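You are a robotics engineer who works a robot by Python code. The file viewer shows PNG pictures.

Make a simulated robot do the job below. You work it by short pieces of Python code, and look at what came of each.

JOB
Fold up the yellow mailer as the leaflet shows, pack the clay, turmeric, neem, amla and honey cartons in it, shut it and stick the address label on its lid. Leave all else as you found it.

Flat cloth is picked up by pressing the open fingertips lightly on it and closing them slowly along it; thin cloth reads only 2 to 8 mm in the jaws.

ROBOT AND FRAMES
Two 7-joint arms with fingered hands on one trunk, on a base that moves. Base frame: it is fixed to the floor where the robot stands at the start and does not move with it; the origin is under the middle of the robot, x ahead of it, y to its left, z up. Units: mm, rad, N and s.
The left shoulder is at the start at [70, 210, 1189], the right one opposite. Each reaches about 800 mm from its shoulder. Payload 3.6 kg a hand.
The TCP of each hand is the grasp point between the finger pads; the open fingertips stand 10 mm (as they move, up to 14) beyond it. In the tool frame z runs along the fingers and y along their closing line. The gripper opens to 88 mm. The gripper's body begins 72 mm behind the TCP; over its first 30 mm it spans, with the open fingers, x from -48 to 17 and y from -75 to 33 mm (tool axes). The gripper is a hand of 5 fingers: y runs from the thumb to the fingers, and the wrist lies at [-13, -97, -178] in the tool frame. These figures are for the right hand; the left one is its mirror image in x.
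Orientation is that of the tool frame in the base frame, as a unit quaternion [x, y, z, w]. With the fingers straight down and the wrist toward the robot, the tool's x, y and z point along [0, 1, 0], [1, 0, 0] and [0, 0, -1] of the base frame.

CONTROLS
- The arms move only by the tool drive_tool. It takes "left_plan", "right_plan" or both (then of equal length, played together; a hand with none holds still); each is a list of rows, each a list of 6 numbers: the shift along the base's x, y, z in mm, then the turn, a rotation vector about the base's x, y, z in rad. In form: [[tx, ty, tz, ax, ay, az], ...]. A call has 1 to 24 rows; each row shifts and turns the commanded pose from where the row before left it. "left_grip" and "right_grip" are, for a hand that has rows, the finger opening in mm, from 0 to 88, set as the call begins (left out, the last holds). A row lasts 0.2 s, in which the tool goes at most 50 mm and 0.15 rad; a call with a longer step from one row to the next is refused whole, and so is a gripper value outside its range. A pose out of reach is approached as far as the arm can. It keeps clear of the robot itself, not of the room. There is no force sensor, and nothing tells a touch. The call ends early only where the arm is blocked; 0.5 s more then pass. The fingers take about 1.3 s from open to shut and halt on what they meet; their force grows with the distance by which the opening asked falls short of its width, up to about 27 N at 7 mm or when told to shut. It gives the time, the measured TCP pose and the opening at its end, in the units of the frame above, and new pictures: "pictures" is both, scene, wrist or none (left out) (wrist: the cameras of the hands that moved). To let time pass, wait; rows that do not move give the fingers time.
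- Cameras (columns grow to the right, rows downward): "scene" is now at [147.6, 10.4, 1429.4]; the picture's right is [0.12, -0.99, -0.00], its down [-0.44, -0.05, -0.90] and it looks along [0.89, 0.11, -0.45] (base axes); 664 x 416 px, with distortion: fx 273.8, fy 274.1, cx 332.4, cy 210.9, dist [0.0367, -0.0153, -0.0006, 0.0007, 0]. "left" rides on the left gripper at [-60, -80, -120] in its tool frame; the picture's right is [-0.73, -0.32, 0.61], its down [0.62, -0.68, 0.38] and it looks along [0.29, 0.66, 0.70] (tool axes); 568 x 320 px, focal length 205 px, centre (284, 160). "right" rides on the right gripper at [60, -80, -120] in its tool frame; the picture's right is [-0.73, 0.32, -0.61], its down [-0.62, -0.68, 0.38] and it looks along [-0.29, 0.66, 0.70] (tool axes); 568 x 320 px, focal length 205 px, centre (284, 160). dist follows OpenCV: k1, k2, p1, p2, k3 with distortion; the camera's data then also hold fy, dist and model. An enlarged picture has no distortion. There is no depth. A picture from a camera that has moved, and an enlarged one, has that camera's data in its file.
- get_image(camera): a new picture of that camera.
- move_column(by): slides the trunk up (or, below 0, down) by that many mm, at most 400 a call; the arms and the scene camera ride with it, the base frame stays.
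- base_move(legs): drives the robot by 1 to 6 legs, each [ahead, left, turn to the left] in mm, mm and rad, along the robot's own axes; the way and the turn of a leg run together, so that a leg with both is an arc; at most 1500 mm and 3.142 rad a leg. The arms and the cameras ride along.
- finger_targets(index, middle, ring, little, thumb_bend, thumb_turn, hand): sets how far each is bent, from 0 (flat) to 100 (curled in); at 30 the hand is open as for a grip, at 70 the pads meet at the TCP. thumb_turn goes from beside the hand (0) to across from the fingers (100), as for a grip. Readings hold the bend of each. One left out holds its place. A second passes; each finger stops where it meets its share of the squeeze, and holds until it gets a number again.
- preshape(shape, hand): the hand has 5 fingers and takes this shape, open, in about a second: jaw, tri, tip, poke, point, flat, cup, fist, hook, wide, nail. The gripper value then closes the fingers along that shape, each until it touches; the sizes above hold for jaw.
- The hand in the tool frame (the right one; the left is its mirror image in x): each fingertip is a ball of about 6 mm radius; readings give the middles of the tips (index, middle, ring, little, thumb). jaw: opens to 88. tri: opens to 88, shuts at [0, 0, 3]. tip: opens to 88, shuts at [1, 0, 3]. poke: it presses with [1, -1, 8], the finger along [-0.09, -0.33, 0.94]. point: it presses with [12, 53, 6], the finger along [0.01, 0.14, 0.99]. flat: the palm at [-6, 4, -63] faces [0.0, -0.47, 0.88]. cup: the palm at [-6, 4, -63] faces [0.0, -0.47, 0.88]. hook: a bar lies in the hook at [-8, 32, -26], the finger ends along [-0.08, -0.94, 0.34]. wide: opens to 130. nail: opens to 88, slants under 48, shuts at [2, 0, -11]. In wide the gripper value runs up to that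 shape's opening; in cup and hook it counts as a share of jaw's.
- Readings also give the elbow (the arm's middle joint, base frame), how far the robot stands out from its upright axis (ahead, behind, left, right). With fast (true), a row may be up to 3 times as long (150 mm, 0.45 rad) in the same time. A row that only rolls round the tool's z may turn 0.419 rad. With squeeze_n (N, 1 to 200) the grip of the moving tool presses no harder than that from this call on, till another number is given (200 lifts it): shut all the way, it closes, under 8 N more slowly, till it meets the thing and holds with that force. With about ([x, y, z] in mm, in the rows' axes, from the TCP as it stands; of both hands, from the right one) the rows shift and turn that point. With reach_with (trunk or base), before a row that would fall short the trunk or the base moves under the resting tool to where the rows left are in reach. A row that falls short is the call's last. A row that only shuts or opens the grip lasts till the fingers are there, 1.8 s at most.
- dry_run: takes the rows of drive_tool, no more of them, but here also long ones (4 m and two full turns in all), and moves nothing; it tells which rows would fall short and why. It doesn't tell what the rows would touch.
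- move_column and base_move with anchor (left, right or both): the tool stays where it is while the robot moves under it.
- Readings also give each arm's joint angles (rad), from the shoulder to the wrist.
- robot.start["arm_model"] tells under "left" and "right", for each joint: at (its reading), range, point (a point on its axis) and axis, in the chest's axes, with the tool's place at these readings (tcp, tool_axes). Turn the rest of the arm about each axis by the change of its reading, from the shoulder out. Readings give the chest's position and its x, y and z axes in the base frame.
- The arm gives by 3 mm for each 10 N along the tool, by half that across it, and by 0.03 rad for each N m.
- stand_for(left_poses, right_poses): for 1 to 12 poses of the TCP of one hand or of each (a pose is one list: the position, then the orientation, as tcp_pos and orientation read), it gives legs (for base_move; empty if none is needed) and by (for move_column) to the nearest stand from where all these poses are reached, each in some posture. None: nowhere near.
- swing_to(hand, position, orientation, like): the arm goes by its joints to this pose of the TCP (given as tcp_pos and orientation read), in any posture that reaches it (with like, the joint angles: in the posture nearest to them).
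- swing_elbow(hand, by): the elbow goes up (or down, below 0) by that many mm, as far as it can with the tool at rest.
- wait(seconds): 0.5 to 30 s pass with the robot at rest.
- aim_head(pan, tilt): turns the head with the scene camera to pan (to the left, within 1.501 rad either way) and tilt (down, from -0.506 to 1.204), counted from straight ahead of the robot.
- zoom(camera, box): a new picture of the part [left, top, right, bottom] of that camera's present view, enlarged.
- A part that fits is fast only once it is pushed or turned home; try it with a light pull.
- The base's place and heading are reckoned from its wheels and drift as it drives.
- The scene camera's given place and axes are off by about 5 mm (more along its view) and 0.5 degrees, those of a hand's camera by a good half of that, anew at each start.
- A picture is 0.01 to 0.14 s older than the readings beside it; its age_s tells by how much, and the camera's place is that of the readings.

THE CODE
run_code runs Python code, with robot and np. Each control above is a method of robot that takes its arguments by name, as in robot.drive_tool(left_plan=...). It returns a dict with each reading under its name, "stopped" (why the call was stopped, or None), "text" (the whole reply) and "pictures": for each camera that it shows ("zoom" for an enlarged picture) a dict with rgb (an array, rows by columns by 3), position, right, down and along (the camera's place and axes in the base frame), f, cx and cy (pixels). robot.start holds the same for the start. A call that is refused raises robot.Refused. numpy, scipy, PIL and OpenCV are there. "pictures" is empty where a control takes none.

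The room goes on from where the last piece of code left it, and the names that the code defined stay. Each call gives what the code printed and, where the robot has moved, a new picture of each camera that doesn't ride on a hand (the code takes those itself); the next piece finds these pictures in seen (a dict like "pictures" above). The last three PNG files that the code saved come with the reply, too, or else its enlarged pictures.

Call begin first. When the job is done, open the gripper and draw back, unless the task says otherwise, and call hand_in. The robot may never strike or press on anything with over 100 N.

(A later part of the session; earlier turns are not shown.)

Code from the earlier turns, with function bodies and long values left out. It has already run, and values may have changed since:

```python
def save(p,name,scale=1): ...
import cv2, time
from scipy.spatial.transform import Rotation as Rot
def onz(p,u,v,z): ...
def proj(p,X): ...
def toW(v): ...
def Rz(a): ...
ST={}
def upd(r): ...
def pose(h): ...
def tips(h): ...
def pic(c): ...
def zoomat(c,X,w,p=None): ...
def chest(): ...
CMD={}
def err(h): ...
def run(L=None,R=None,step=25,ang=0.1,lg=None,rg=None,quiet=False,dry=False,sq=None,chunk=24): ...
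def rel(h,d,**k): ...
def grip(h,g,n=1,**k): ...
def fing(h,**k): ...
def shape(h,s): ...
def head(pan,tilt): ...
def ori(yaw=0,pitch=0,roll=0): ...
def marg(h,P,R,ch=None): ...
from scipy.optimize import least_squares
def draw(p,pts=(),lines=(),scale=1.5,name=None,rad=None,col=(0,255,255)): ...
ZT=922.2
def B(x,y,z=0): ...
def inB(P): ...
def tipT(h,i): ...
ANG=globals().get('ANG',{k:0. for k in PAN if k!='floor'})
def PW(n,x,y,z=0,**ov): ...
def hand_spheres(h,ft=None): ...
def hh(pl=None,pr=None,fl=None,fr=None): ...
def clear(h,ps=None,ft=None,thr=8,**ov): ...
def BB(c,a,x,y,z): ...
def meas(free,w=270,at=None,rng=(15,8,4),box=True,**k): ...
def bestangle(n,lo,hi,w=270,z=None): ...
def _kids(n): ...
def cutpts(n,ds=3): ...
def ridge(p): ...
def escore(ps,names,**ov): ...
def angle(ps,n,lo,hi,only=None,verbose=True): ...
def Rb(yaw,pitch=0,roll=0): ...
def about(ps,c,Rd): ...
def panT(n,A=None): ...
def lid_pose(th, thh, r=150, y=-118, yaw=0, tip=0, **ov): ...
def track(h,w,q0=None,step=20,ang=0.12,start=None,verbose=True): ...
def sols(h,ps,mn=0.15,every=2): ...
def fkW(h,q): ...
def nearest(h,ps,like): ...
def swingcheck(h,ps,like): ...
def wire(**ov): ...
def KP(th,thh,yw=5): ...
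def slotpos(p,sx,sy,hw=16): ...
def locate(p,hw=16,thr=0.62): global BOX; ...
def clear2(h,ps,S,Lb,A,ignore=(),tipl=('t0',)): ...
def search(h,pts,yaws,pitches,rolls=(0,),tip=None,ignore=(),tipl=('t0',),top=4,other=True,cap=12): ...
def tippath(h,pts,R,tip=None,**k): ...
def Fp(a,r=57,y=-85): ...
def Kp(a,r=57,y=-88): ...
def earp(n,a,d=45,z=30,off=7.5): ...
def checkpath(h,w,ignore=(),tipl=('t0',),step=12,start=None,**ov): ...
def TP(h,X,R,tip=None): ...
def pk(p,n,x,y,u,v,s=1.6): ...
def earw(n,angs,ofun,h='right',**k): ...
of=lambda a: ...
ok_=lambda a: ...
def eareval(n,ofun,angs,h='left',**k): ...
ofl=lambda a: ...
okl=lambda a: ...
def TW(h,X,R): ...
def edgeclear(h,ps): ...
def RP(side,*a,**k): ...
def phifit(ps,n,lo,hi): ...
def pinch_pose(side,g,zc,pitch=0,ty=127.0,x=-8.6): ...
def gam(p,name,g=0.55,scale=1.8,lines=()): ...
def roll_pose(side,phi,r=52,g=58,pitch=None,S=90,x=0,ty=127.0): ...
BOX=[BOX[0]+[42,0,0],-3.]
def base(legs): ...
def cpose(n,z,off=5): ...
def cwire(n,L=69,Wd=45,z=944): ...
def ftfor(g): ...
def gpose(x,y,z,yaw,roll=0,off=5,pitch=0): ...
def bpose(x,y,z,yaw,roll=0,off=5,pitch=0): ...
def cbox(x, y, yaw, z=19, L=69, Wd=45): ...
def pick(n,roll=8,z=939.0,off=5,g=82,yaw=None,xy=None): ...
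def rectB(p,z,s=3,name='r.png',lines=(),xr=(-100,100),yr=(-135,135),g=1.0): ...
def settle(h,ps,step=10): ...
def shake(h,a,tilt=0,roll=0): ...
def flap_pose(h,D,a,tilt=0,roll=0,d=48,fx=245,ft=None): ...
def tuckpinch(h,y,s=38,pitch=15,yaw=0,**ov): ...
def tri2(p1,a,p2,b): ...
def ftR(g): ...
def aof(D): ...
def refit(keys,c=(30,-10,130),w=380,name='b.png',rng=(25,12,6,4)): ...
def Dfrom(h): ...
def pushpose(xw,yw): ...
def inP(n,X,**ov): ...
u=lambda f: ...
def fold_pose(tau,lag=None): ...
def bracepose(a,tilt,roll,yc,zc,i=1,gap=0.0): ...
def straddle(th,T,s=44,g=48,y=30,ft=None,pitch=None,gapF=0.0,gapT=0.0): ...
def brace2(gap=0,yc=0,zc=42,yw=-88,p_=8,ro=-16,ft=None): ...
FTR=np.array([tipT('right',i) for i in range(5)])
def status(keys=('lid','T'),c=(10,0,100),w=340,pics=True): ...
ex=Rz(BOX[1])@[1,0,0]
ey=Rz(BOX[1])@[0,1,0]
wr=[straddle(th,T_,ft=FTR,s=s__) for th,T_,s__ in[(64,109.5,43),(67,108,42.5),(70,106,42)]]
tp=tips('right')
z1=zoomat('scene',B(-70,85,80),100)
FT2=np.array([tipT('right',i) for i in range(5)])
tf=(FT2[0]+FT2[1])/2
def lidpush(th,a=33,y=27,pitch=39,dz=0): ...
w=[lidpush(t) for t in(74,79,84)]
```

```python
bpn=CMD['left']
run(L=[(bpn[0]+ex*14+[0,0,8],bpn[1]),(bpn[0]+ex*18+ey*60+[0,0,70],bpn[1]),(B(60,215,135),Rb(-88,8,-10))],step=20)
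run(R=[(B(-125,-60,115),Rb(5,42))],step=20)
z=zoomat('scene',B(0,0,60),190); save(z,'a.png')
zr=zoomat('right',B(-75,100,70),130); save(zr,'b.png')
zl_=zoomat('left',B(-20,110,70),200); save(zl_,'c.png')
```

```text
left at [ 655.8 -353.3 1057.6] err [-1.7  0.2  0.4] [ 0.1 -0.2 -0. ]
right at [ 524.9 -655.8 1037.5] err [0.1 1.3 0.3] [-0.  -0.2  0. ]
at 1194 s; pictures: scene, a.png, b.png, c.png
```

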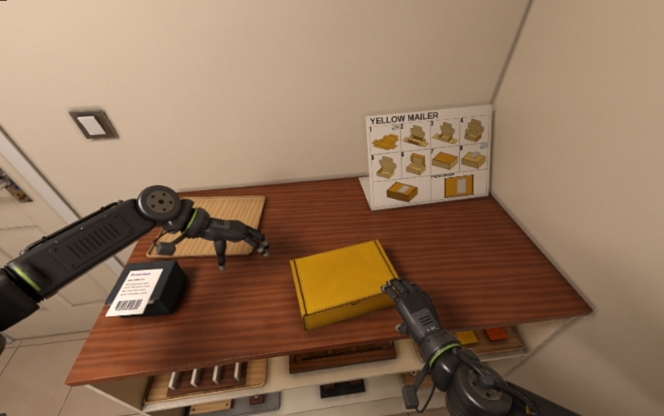

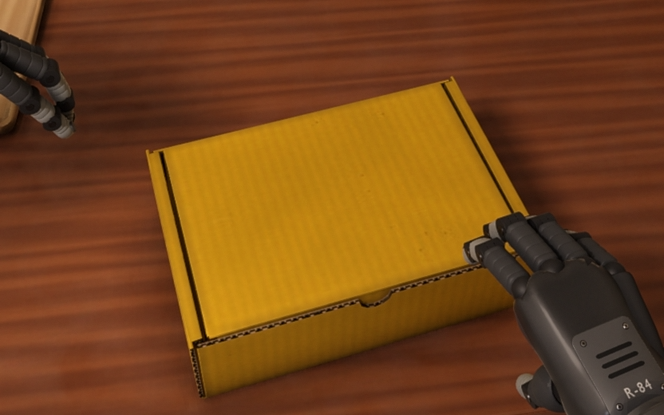

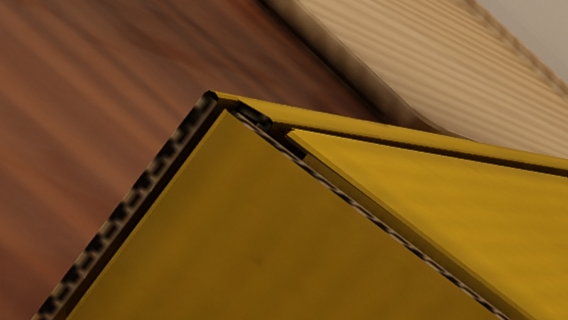

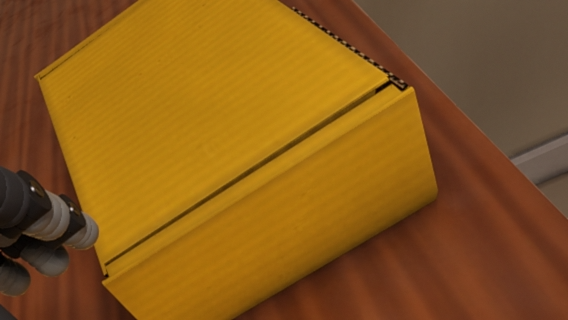

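```python
ANG.update(lid=90,T=88,DL=89,DR=89)
zf=zoomat('scene',onz(pic('scene'),457,187,975),70); save(zf,'a.png')
zf2=zoomat('scene',onz(pic('scene'),403,190,975),70); save(zf2,'b.png')
for h in('right','left'):
    s=1 if h=='left' else -1
    print(h)
    for cz_ in (1250,1340):
      for cx_ in (20,70):
        row=[]
        for dy in (-100,0,100):
            ch=(np.array([cx_,-88-s*210+dy,cz_],float),Rz(0)); row.append(round(float(marg(h,np.array([592,-88,988.]),ori(-2,72),ch)),2))
        row2=[]
        for cy_ in (-380,-450,-530):
            ch=(np.array([cx_,cy_,cz_],float),Rz(0)); o='left' if h=='right' else 'right'
            row2.append((round(float(marg(h,B(-50,-20,95),Rb(0,72),ch)),2),round(float(marg(o,B(45,-20,80),Rb(s*70,25),ch)),2)))
        print('  ',cx_,cz_,'pick',row,'place/press',row2)
```

```text
right
   20 1250 pick [0.67, 0.76, 0.82] place/press [(0.71, -1.0), (0.69, 0.41), (0.73, 0.66)]
   70 1250 pick [0.65, 0.61, 0.67] place/press [(0.55, 0.34), (0.53, 0.58), (0.57, 0.8)]
   20 1340 pick [0.6, 0.73, 0.78] place/press [(0.85, -1.0), (0.81, -1.0), (0.72, 0.53)]
   70 1340 pick [0.6, 0.71, 0.79] place/press [(0.86, 0.21), (0.82, 0.49), (0.73, 0.72)]
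left
   20 1250 pick [0.84, 0.77, 0.75] place/press [(-1.0, -1.0), (0.04, -1.0), (0.25, 0.3)]
   70 1250 pick [0.69, 0.61, 0.64] place/press [(-1.0, 0.27), (0.07, 0.45), (0.26, 0.61)]
   20 1340 pick [0.8, 0.75, 0.63] place/press [(-1.0, -1.0), (-1.0, -1.0), (0.18, -1.0)]
   70 1340 pick [0.81, 0.76, 0.66] place/press [(-1.0, 0.12), (-1.0, 0.37), (0.2, 0.54)]
at 1194 s; pictures: a.png, b.png
```

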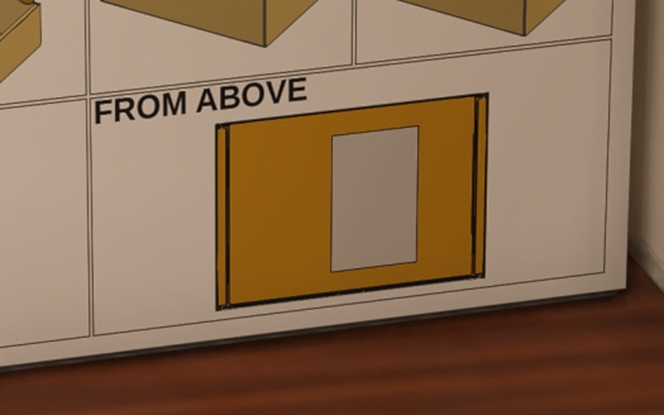

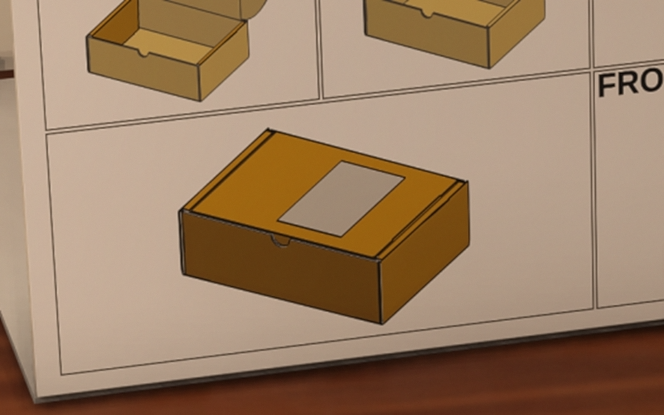

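```python
def homog(src,dst,pts):
    H=cv2.getPerspectiveTransform(np.float32(src),np.float32(dst)); return cv2.perspectiveTransform(np.float32([pts]),H)[0]
dst=[(78,120),(78,-120),(-78,-120),(-78,120)]
q=homog([(216,124.5),(488.5,93),(484.5,277.5),(216.5,310.5)],dst,[(332,135.5),(419,125.5),(417,262),(331,272)]); print(q.round(1),q.mean(0).round(1))
q=homog([(270,128),(468.5,181),(380,261),(179,210)],dst,[(342,160.5),(405,177.5),(341,236.5),(277,220.5)]); print(q.round(1),q.mean(0).round(1))
head(1.3,0.6); p=pic('scene'); save(p,'a.png')
for uv in [(100,300),(200,300),(300,300)]: pass
print(ST['stands out'])
```

```text
[[ 57.7  18.3]
 [ 57.6 -58.6]
 [-57.6 -58.7]
 [-57.1  18.3]] [  0.2 -20.2]
[[ 58.3  20.7]
 [ 57.9 -55.9]
 [-55.9 -57.2]
 [-56.5  19.3]] [  0.9 -18.3]
[546.0, 267.0, 549.0, 496.0]
at 1196 s; pictures: scene, a.png
```

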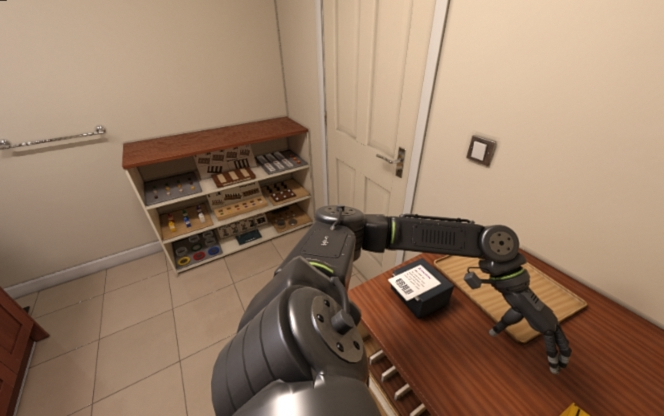

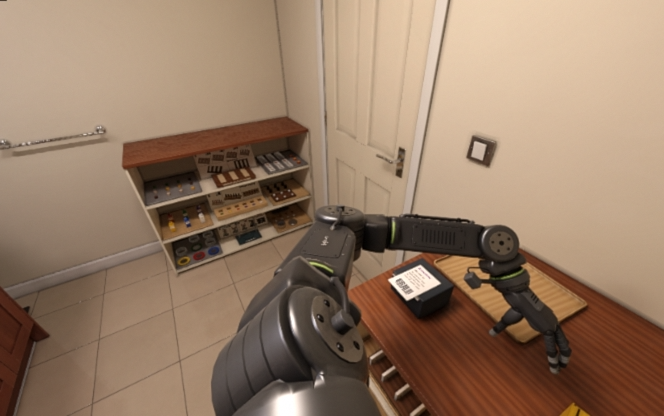

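```python
run(L=[(CMD['left'][0]+[0,20,70],CMD['left'][1])],R=[(np.array([545,-720,1110.]),ori(0,65))],step=25)
shape('right','tri'); grip('right',44)
cp,cR=chest(); hd0=np.degrees(np.arctan2(cR[1,0],cR[0,0])); d=np.array([40,60,cp[2]])-cp
base([[-60,0,0],[0,0,float(np.radians(-hd0))]])
cp,cR=chest(); d=cR.T@(np.array([40,60,cp[2]])-cp); print(d)
base([[float(d[0]),float(d[1]),0]])
head(-0.3,0.75)
print(pose('right')[0].round(),pose('left')[0].round())
```

```text
left at [ 657.3 -332.6 1127.4] err [-0.2  0.9  0.2] [ 0.1 -0.1 -0.3]
right at [ 544.7 -720.1 1109.9] err [-0.3 -0.1 -0.1] [-0.2 -0.2  0. ]
right at [ 544.8 -720.  1109.8] err [-0.2  0.  -0.2] [-0.2  0.1  0. ]
None [  64. -484. 1343.] 0.1 []
[-23.028 543.669   0.271]
None [  40.   66. 1344.] 0.6 []
[ 504.  -37. 1109.] [ 511.  365. 1128.]
at 1207 s; pictures: scene
```

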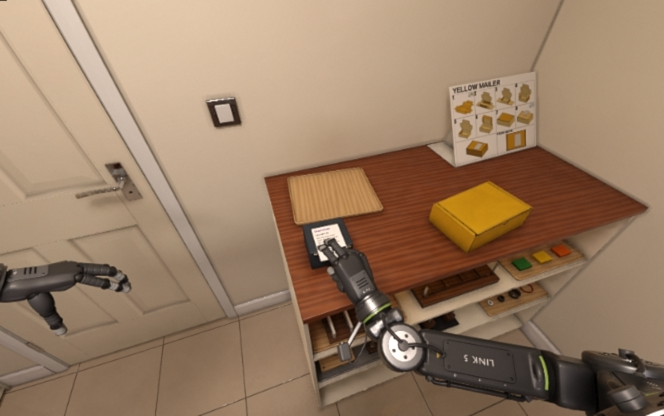

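```python
run(R=[(np.array([560,-250,1080.]),ori(20,60))],step=25)
Lc=np.array([650,-88,985.])
zA=zoomat('scene',Lc,100); save(zA,'a.png')
zR=zoomat('right',Lc+[-30,0,-10],200); save(zR,'c.png',) 
print(zA['position'],zR['position'])
```

```text
right at [ 560.3 -248.7 1081.9] err [0.3 1.3 1.9] [-0.  -0.2  0. ]
[ 173.124   43.355 1555.166] [ 407.008 -244.343 1073.306]
at 1210 s; pictures: scene, a.png, c.png
```

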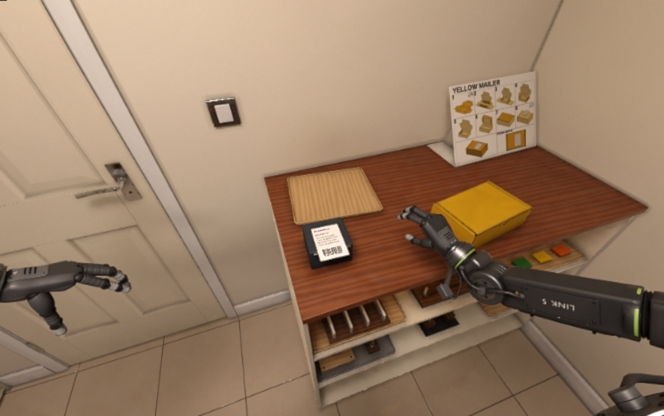

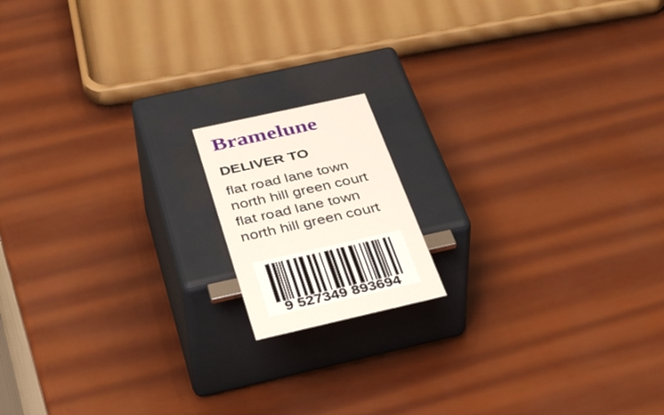

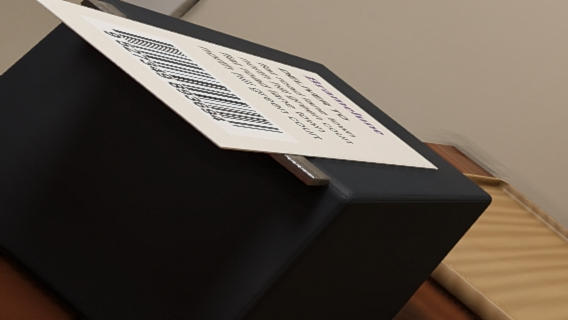

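```python
zR=zoomat('right',Lc+[-35,0,15],230); save(zR,'c.png')
for zz in (990,1000,1010):
    C4=np.array([onz(zA,*uv,zz) for uv in[(192.5,128.5),(364.5,94),(447,296),(256,340.5)]]); print(zz,C4[:,:2].round(1).tolist(),np.linalg.norm(C4-np.roll(C4,1,0),axis=1).round(1))
    print('   ',proj(zR,C4).round().tolist())
print(onz(zA,200,395,920.7).round(),onz(zA,465,335,920.7).round())
```

```text
990 [[706.4, -43.4], [703.7, -119.6], [588.8, -117.3], [590.5, -40.6]] [115.9  76.3 115.   76.6]
    [[267.0, 154.0], [371.0, 235.0], [177.0, 224.0], [6.0, 88.0]]
1000 [[697.0, -41.9], [694.4, -116.7], [581.4, -114.4], [583.1, -39.2]] [113.9  74.9 113.   75.3]
    [[267.0, 134.0], [372.0, 216.0], [175.0, 192.0], [2.0, 55.0]]
1010 [[687.5, -40.3], [685.0, -113.9], [574.1, -111.6], [575.7, -37.7]] [111.8  73.6 110.9  73.9]
    [[266.0, 114.0], [372.0, 196.0], [172.0, 157.0], [-2.0, 19.0]]
[622. -21. 921.] [ 618. -137.  921.]
at 1210 s; pictures: c.png
```

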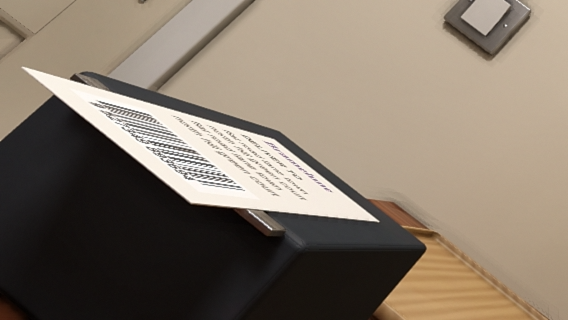

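```python
p=pic('scene'); ze=zoomat('scene',np.array([505,-60,921.]),120); save(ze,'b.png')
LZ=996.3; LY=-77.6; LX=585.2; LYAW=-1.3
print([onz(zA,*uv,994).round(1) for uv in[(212,302),(455,243)]])
def labpinch(depth=11,pitch=80,dz=0):
    R=ori(LYAW,pitch); X=np.array([LX,LY,LZ+dz])+Rz(LYAW)@[depth,0,0]
    return (X-R@[0,-0.5,3],R)
SR_,LbR=hand_spheres('right'); LbR=np.array(LbR)
def tabclear(ps,xe=497):
    X=SR_[:,:3]@ps[1].T+ps[0]; d=np.hypot(np.maximum(xe-X[:,0],0),np.maximum(X[:,2]-920.7,0))-SR_[:,3]; k=d.argmin(); return round(d[k],1),str(LbR[k])
for p_ in (72,76,80,85): print(p_,tabclear(labpinch(pitch=p_)),round(marg('right',*labpinch(pitch=p_)),2))
pre=labpinch(depth=-30)
w=[(np.array([520,-150,1060.]),ori(5,72)),(pre[0]+[-10,0,10],pre[1]),pre]
track('right',w+[labpinch()])
```

```text
[array([610.4, -28.5, 994. ]), array([ 609.9, -127.9,  994. ])]
72 (np.float64(35.7), 'wrist') 0.65
76 (np.float64(27.2), 'wrist') 0.62
80 (np.float64(18.6), 'wrist') 0.57
85 (np.float64(7.8), 'wrist') 0.46
   [ 520. -150. 1060.] marg 0.25 jump 0.14 [-0.09  0.84 -0.69  1.93 -1.72 -0.9   2.26]
   [ 542.  -77. 1007.] marg 0.31 jump 0.10 [ 0.06  0.47 -0.83  1.53 -1.99 -1.1   2.3 ]
   [552. -77. 997.] marg 0.30 jump 0.08 [ 0.1   0.44 -0.84  1.45 -2.   -1.11  2.34]
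   [593. -78. 997.] marg 0.31 jump 0.05 [ 0.21  0.4  -0.85  1.32 -1.99 -1.08  2.4 ]
at 1210 s; pictures: b.png
```

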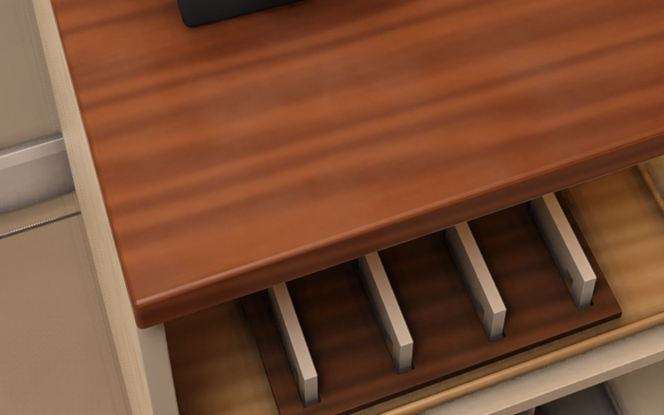

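```python
print([onz(ze,*uv,919).round() for uv in[(140,310),(400,226),(660,140)]])
pre=labpinch(depth=-25,pitch=78)
w=[(np.array([520,-150,1060.]),ori(5,72)),(pre[0]+[-10,0,10],pre[1]),pre]
run(R=w,step=18,ang=0.07,rg=30); print(ST['right_joint angles'],toW(ST['right_elbow']).round(),tips('right')[[0,1,4]].round(1))
def labwire(z=LZ): return [[np.array([LX,LY,z])+Rz(LYAW)@[a,b,0] for a,b in[(0,38),(0,-38),(114.5,-38),(114.5,38),(0,38)]]]
draw(pic('right'),pts=tips('right')[[0,1,4]],lines=labwire(),scale=2,name='a.png')
zz=zoomat('scene',np.array([600,-78,995.]),110); draw(zz,pts=tips('right')[[0,1,4]],lines=labwire(),scale=1.5,name='b.png')
```

```text
[array([486.,  33., 919.]), array([490., -87., 919.]), array([ 494., -217.,  919.])]
right at [557.9 -73.9 996.9] err [ 0.5  3.1 -0.5] [-0.2 -0.1  0.1]
[0.173, 0.494, -0.962, 1.475, -1.859, -1.155, 2.279] [ 177. -263. 1072.] [[ 566.1  -65.6 1016.4]
 [ 564.9  -81.8 1015.9]
 [ 555.1  -73.6  974.6]]
at 1214 s; pictures: scene, a.png, b.png
```

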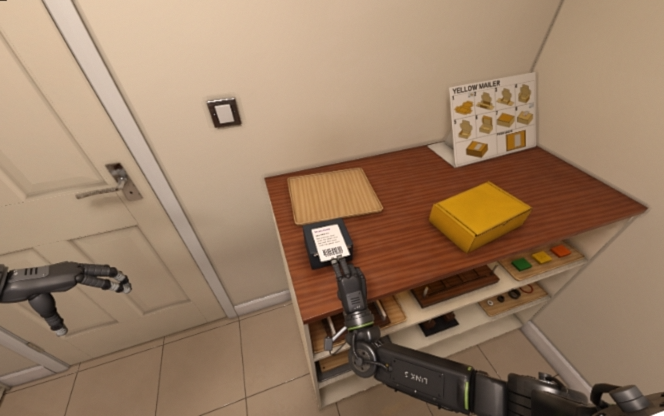

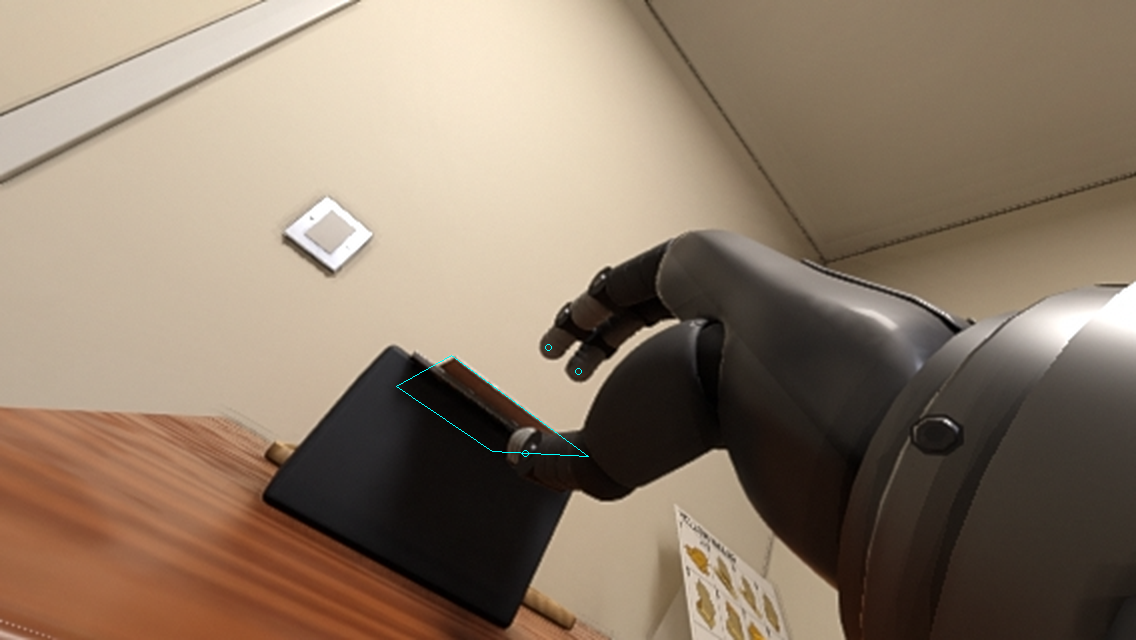

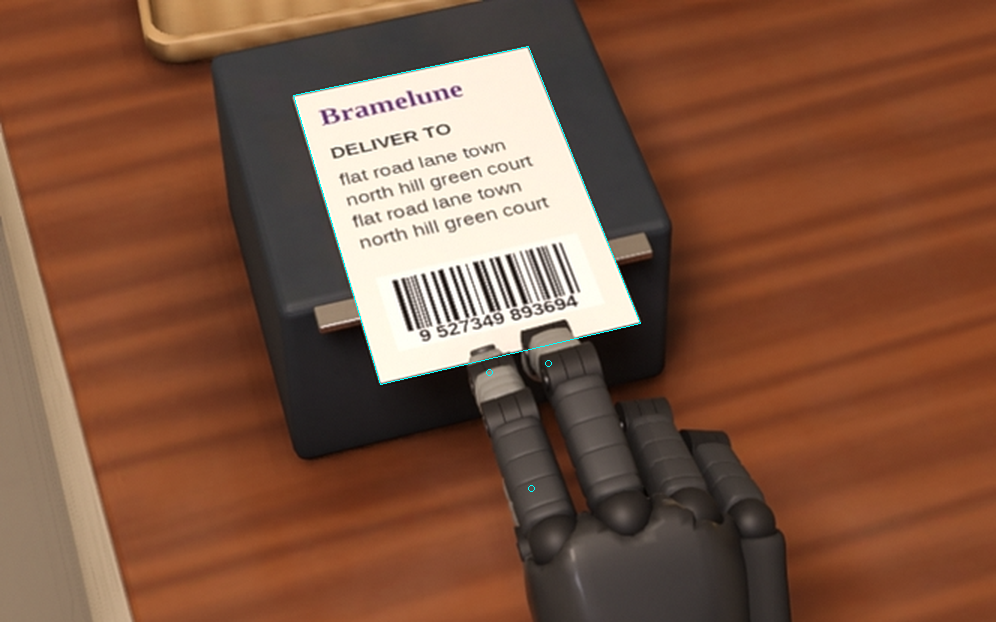

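```python
ps=labpinch(depth=11,pitch=78,dz=0.8); ps=(ps[0]+[0,-2.5,0],ps[1]); print(tabclear(ps,xe=488))
run(R=[ps],step=8); print(tips('right')[[0,1,4]].round(1))
grip('right',0,sq=10); print(ST['right_grip_width'],tips('right')[[0,1,4]].round(1),[tipT('right',i).round(1) for i in(0,1,4)])
draw(pic('right'),pts=tips('right')[[0,1,4]],lines=labwire(),scale=2,name='a.png')
zz=zoomat('scene',np.array([620,-78,995.]),110); draw(zz,pts=tips('right')[[0,1,4]],lines=labwire(),scale=1.5,name='b.png')
```

```text
(np.float64(20.0), 'wrist')
right at [595.6 -78.3 998. ] err [ 2.2  2.  -0.2] [-0.2 -0.1  0.1]
[[ 603.9  -70.  1017.5]
 [ 602.6  -86.2 1017. ]
 [ 592.9  -78.   975.7]]
right at [595.9 -78.2 997.9] err [ 2.5  2.1 -0.3] [-0.2 -0.1  0.1]
0.2 [[600.3 -71.4 999.8]
 [598.3 -86.1 999.5]
 [596.8 -78.2 990.6]] [array([6.9, 2.8, 3.8]), array([-7.9,  2.1,  2.2]), array([ 0. , -7. ,  2.4])]
at 1218 s; pictures: scene, a.png, b.png
```

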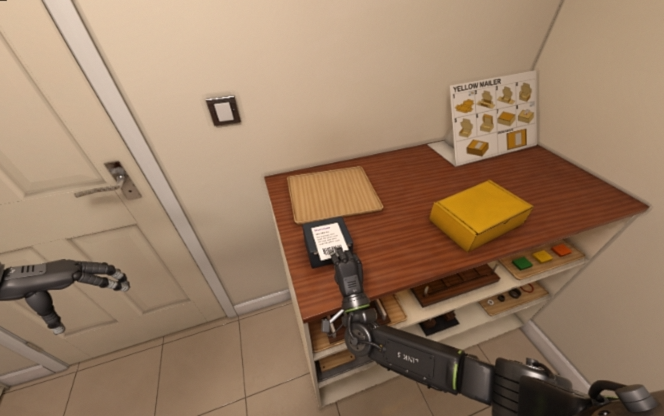

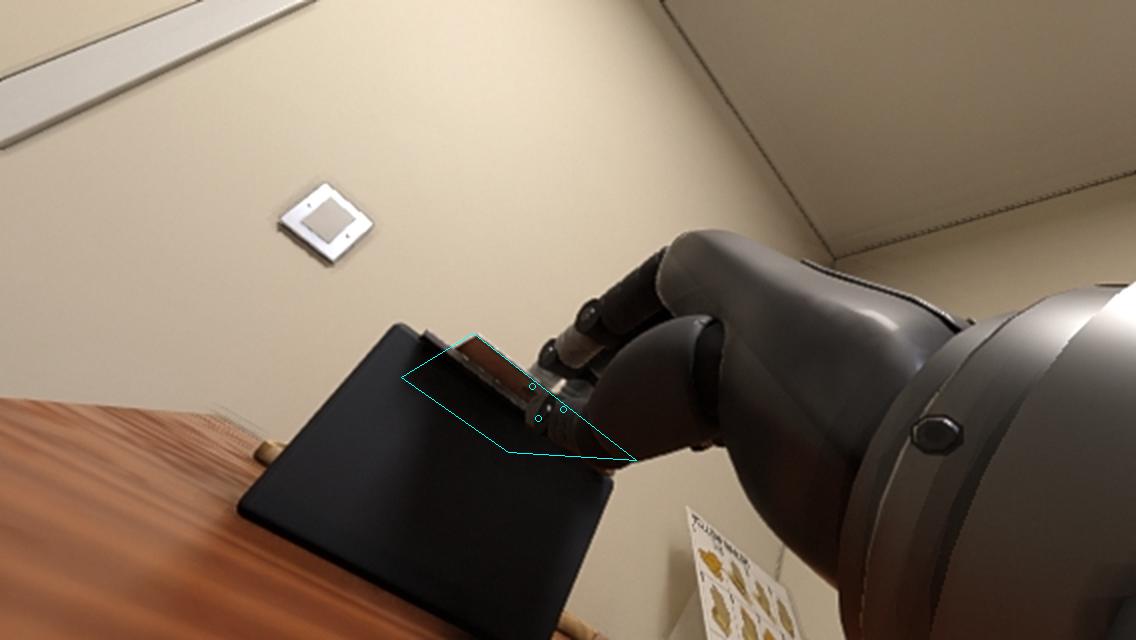

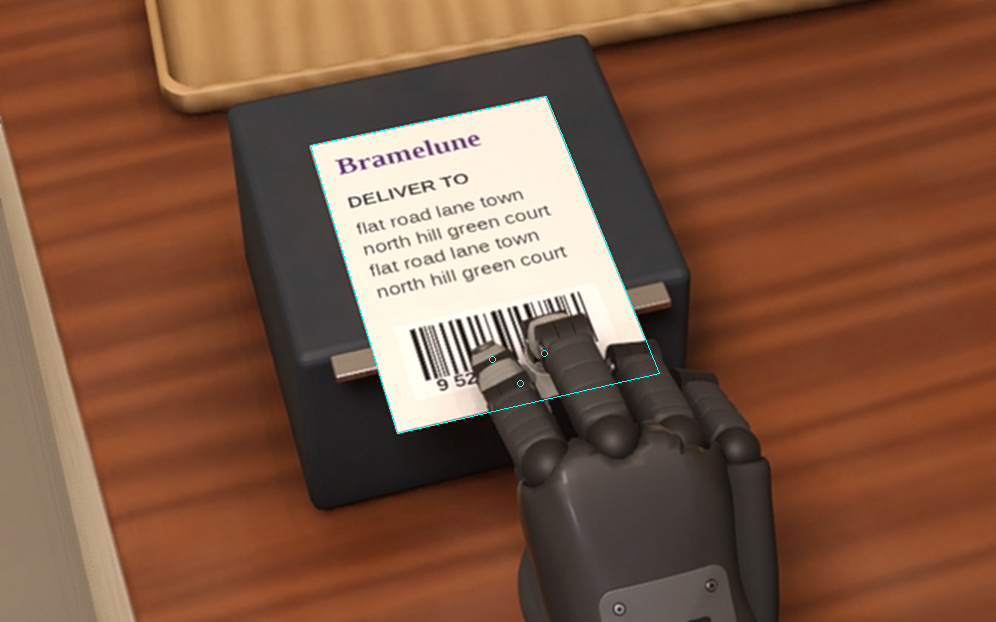

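```python
rel('right',[0,0,12],step=3); print(err('right'),[tipT('right',i).round(1) for i in(0,1,4)])
draw(pic('right'),lines=labwire(),scale=2,name='a.png')
zz=zoomat('scene',np.array([620,-78,995.]),110); draw(zz,pts=tips('right')[[0,1,4]],lines=labwire(),scale=1.5,name='b.png')
```

```text
right at [ 594.1  -78.1 1009.9] err [ 0.7  2.1 -0.3] [-0.1 -0.1 -0. ]
(array([ 0.725,  2.149, -0.313]), array([-0.129, -0.078, -0.02 ])) [array([8.1, 0.7, 3.6]), array([-7.9,  2.1,  2.2]), array([ 0. , -7. ,  2.4])]
at 1219 s; pictures: scene, a.png, b.png
```

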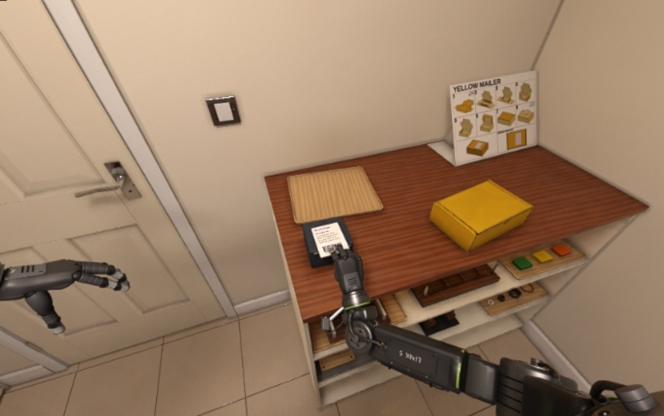

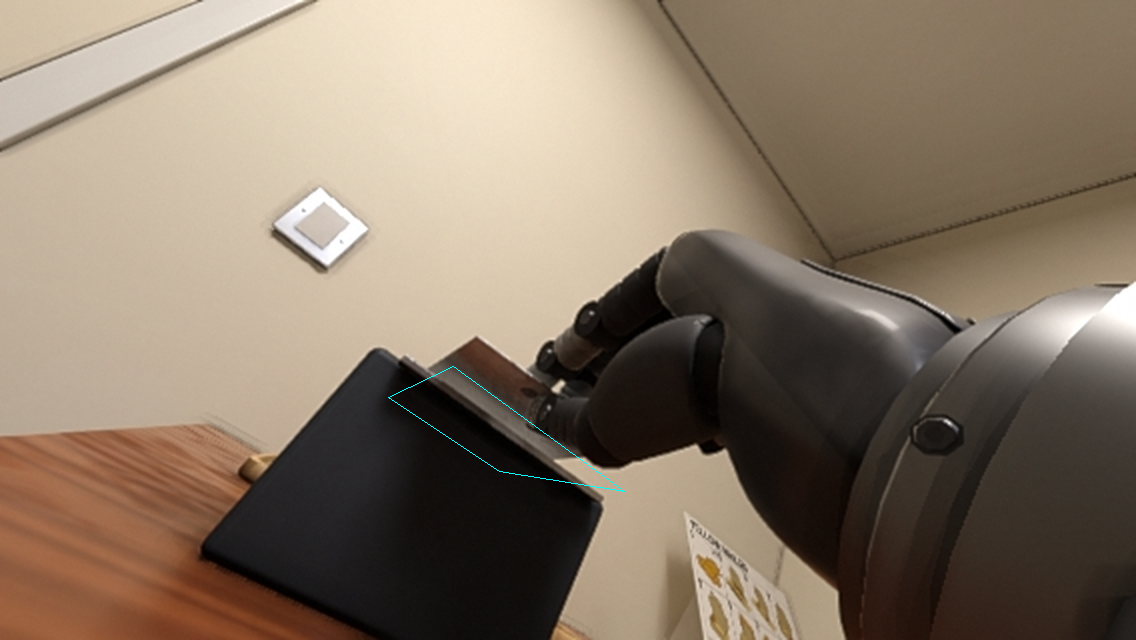

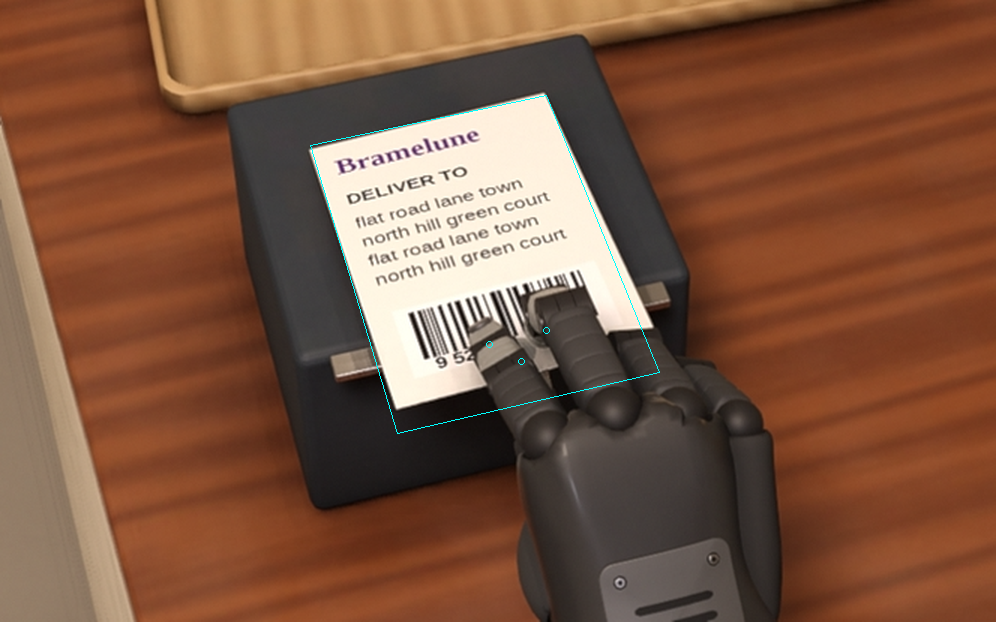

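```python
rel('right',[0,0,25],step=4,quiet=True)
draw(pic('right'),lines=labwire(),scale=2,name='c.png')
rel('right',[-4,0,40],step=6); print(err('right'),[tipT('right',i).round(1) for i in(0,1,4)])
pr=pic('right'); draw(pr,scale=2,name='a.png')
zz=zoomat('scene',np.array([630,-78,1050.]),120); draw(zz,pts=tips('right')[[0,1,4]],scale=1.5,name='b.png')
```

```text
right at [ 589.9  -78.8 1075.1] err [ 0.5  1.4 -0.1] [-0.2 -0.2 -0. ]
(array([ 0.488,  1.45 , -0.113]), array([-0.15 , -0.202, -0.035])) [array([7. , 0.9, 2.8]), array([-7.9,  2.1,  2.2]), array([ 0. , -7. ,  2.4])]
at 1223 s; pictures: scene, c.png, a.png, b.png
```

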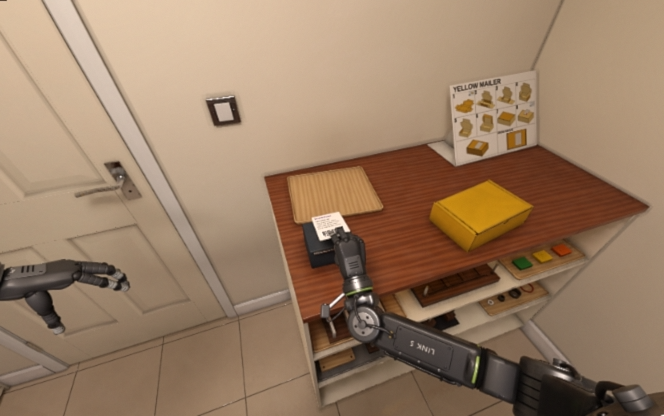

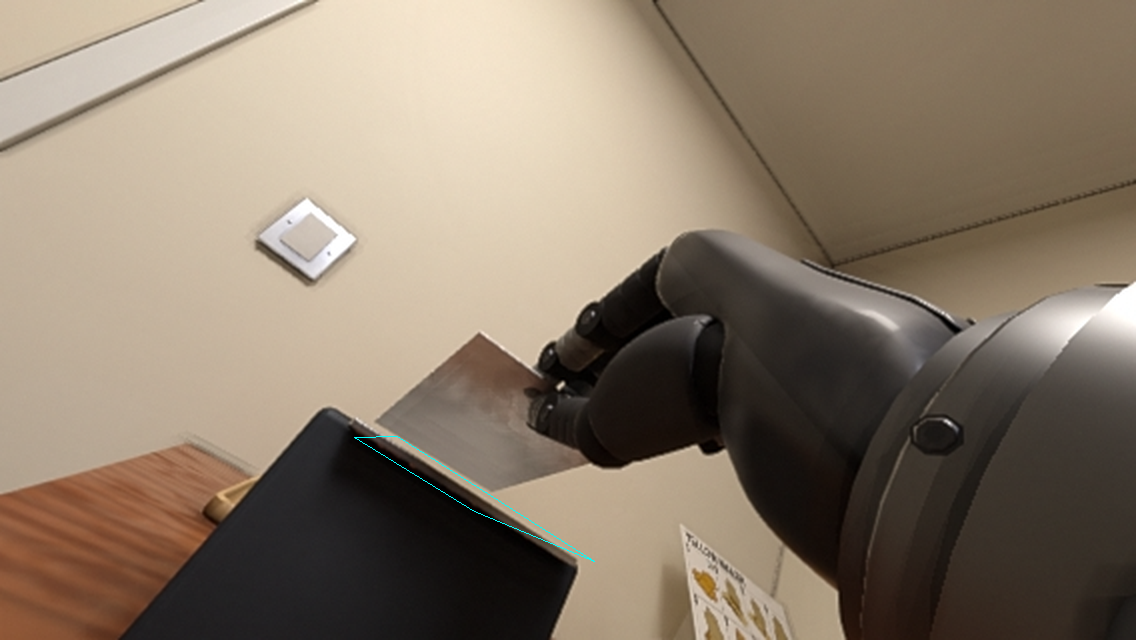

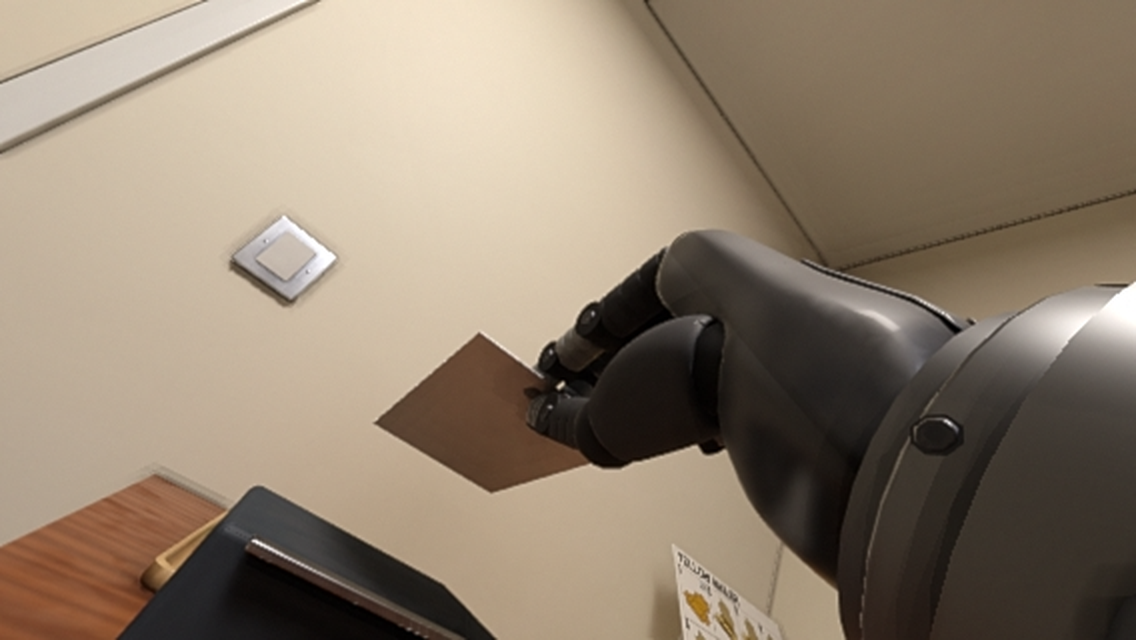

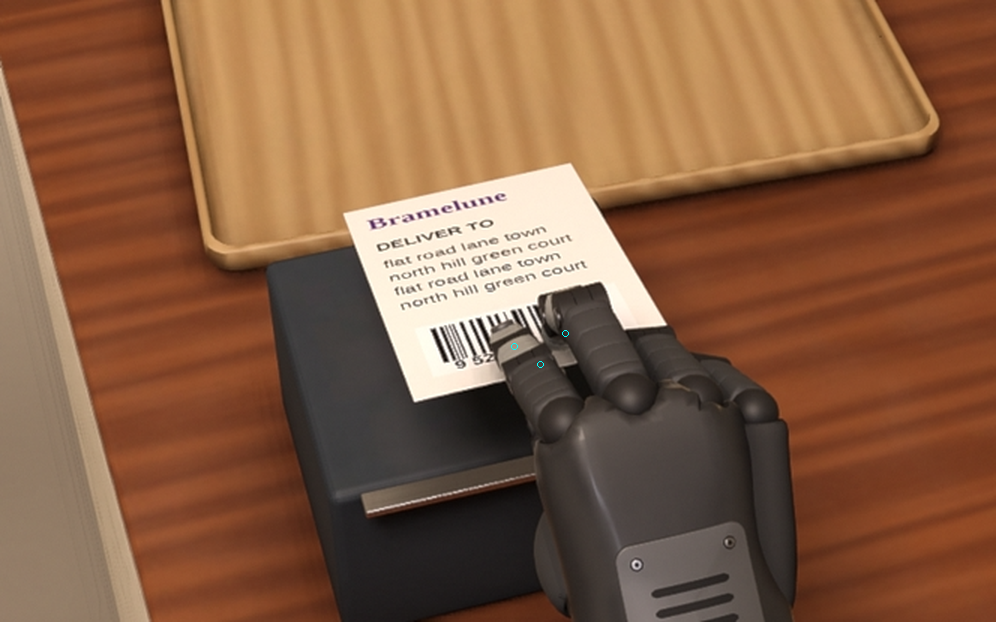

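```python
LC={'fl':(0,38.2),'fr':(0,-38.2),'br':(114.8,-38.2),'bl':(114.8,38.2)}
def fitlabel(obs,x0):
    """obs: (picture, corner, u, v, weight); x: centre of near edge + rotvec, in W"""
    def res(x):
        Rl=Rot.from_rotvec(x[3:]).as_matrix(); out=[]
        for p_,k,u_,v_,wt in obs:
            X=x[:3]+Rl@[*LC[k],0]; dep=(X-p_['position'])@p_['along']
            out+=list((proj(p_,X)[0]-[u_,v_])*dep/p_['f']*wt)
        return out
    s=least_squares(res,x0); return s.x[:3],Rot.from_rotvec(s.x[3:]).as_matrix(),np.round(s.fun,1)
obs=[(zz,'bl',344/1.5-.5,212/1.5-.5,1),(zz,'br',570/1.5-.5,163/1.5-.5,1),(zz,'fl',414/1.5-.5,402/1.5-.5,1),(pr,'fl',479/2-.5,333/2-.5,.5),(pr,'bl',375/2-.5,423/2-.5,.5),(pr,'br',492/2-.5,492/2-.5,.5)]
Pn,Rn=pose('right')
Xl,Rl,rs=fitlabel(obs,np.r_[Pn-[10,0,0],0,0.2,0]); print(Xl.round(1),Rot.from_matrix(Rl).as_euler('ZYX',degrees=True).round(1),rs)
LT=(Rn.T@(Xl-Pn),Rn.T@Rl); print(LT[0].round(1))
rel('right',[-20,-20,25],step=15)
cp,cR=chest(); d=cR.T@(np.array([50,-480,cp[2]])-cp); print(d)
base([[float(d[0]),float(d[1]),0]])
head(-0.1,0.75); print(pose('right')[0].round(),pose('left')[0].round())
```

```text
[ 581.2  -78.2 1075. ] [-2.  15.1 -1.6] [-0.4 -0.1  0.6 -0.4  0.2  0.3  0.  -0.7 -0.8 -0.1  0.   0.7]
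[ 0.5 -1.9 -8.4]
right at [ 570.7  -98.6 1099.7] err [ 1.4  1.7 -0.5] [-0.1 -0.2  0.1]
[   4.91  -547.982   -0.36 ]
None [  51. -486. 1339.] 1.2 []
[ 584. -650. 1099.] [ 520. -187. 1126.]
at 1228 s; pictures: scene
```

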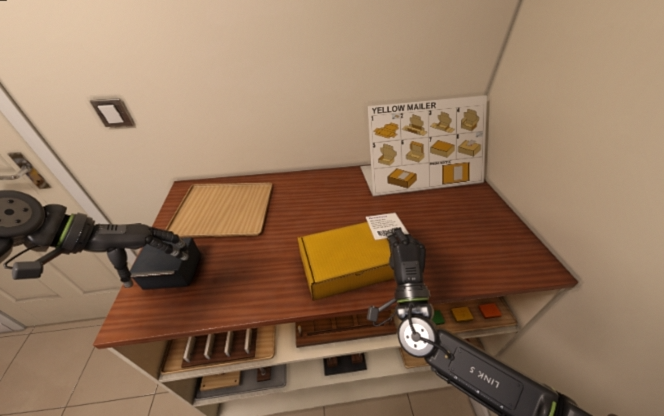

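```python
rel('right',[-10,-110,0],step=20)
shape('left','poke'); print([tipT('left',i).round(0) for i in range(5)])
z=refit([],c=(0,0,50),w=220,rng=(40,25,12,6,4))
z=refit([],c=(0,0,50),w=200)
save(z,'a.png')
```

```text
right at [ 573.9 -760.3 1101.3] err [ 0.2 -1.3 -0.7] [ 0.1 -0.1  0. ]
[array([-2.,  4.,  4.]), array([  7.,  -3., -37.]), array([ 21.,  -5., -45.]), array([ 32.,  -7., -48.]), array([ -9.,   1., -31.])]
BOX [ 642.7 -564.4  922.2] 11.95 {} n 242 med 0.61
BOX [ 642.7 -564.5  922.2] 11.96 {} n 241 med 0.63
at 1232 s; pictures: scene, b.png, a.png
```

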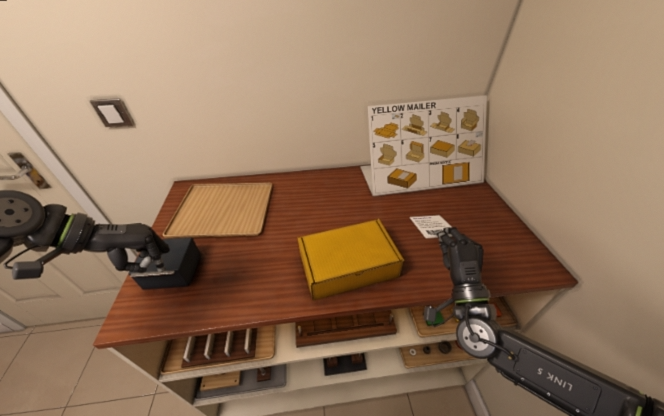

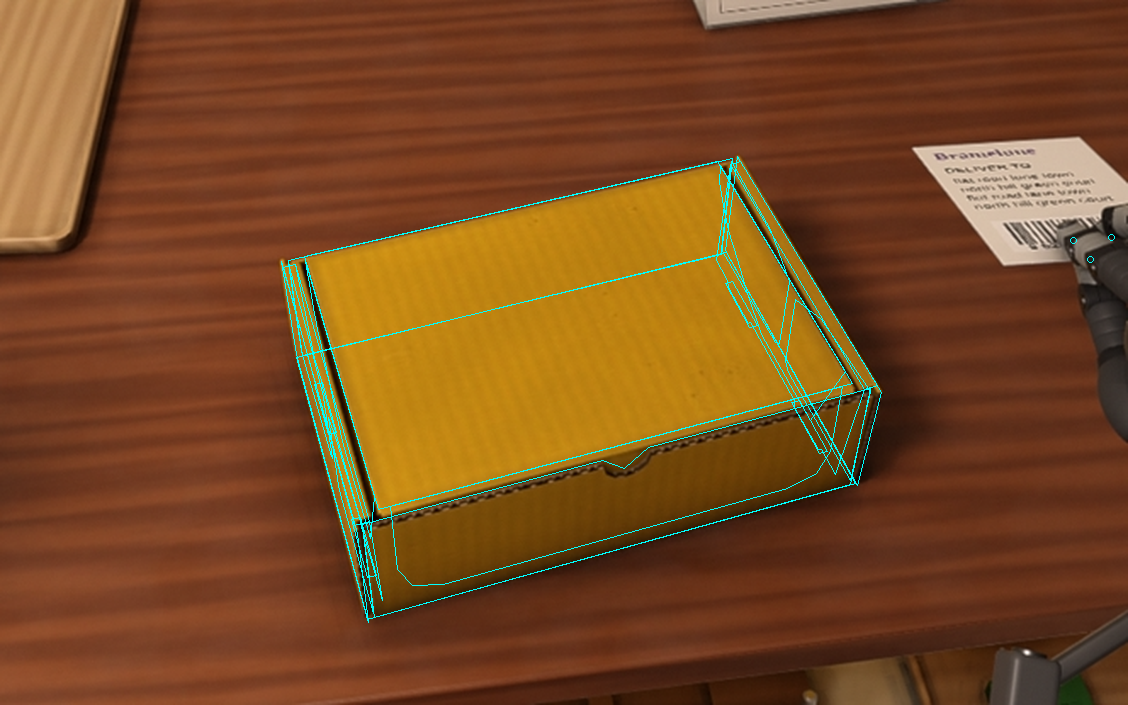

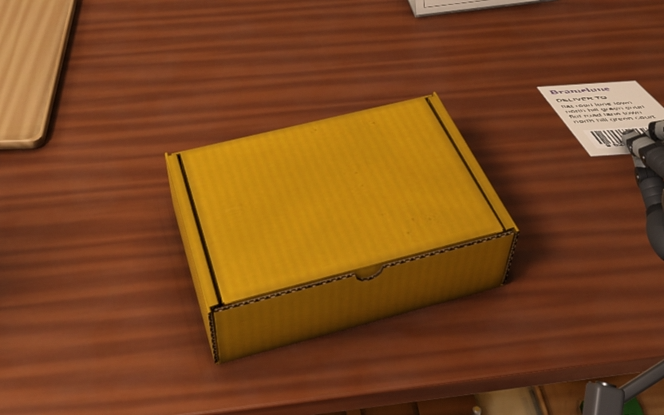

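```python
C4=np.array([inB(onz(z,*uv,ZT+74)) for uv in[(165,153),(436,92),(519,231),(209.5,309)]]); print(C4.round(1),C4.mean(0).round(1))
print(np.degrees(np.arctan2(*(C4[0]-C4[1])[[0,1]])).round(2),np.degrees(np.arctan2(*(C4[3]-C4[2])[[0,1]])).round(2))
ex=Rz(BOX[1])@[1,0,0]; ey=Rz(BOX[1])@[0,1,0]
ZTOP=73.5; LCEN=np.array([0.0,-20.0])
def labpose(tilt,gap,dx=0,dy=0):
    Rl=Rz(BOX[1])@Rot.from_euler('y',tilt,degrees=True).as_matrix()
    Xn=B(LCEN[0]+57.4+dx,LCEN[1]+dy,ZTOP+gap)-Rl@[114.8,0,0]
    R=Rl@LT[1].T; return (Xn-R@LT[0],R)
for t_ in (8,10,12,15):
    ps=labpose(t_,0); print(t_,inB(ps[0]).round(1),clear('right',ps,thr=20),round(marg('right',*ps),2),tabclear.__name__)
tL=tipT('left',0)
def pokepose(x,y,zb,yw=-70,p_=22,ro=0):
    R=Rb(yw,p_,ro); return (B(x,y,zb+6)-R@tL,R)
for yw,p_,ro in[(-70,22,0),(-85,22,0),(-70,35,0),(-60,25,-10)]:
    pk_=pokepose(44,-20,ZTOP+3,yw,p_,ro); print(yw,p_,ro,round(marg('left',*pk_),2),hh(pk_,labpose(11,0)),clear('left',pk_,thr=12))
```

```text
[[  76.1  118.9   74. ]
 [  74.6 -119.1   74. ]
 [ -80.1 -117.8   74. ]
 [ -76.2  118.    74. ]] [-1.4 -0.  74. ]
0.35 0.95
8 [-47.7 -20.4  90.7] {'F': (-2.7, 'thumb'), 'lid': (-5.6, 'thumb'), 'T': (-5.2, 'thumb'), 'table': (-1.0, 'wrist')} 0.56 tabclear
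10 [-47.1 -20.4  94.3] {'F': (1.8, 'thumb'), 'lid': (-1.1, 'thumb'), 'T': (-1.0, 'thumb'), 'table': (7.6, 'wrist')} 0.6 tabclear
12 [-46.3 -20.4  98. ] {'F': (6.4, 'thumb'), 'lid': (3.3, 'thumb'), 'T': (3.4, 'thumb'), 'table': (16.3, 'wrist')} 0.65 tabclear
15 [-44.9 -20.4 103.4] {'F': (13.3, 'thumb'), 'lid': (10.0, 'thumb'), 'T': (10.1, 'thumb')} 0.72 tabclear
-70 22 0 0.54 (64.5, 't4', 't0') {'lid': (4.8, 't0')}
-85 22 0 0.34 (69.4, 't4', 't0') {'lid': (4.8, 't0')}
-70 35 0 0.59 (62.4, 't4', 't0') {'lid': (4.8, 't0')}
-60 25 -10 0.56 (66.3, 'thumb', 't0') {'lid': (4.8, 't0')}
at 1232 s; pictures: none, as the robot has not moved
```

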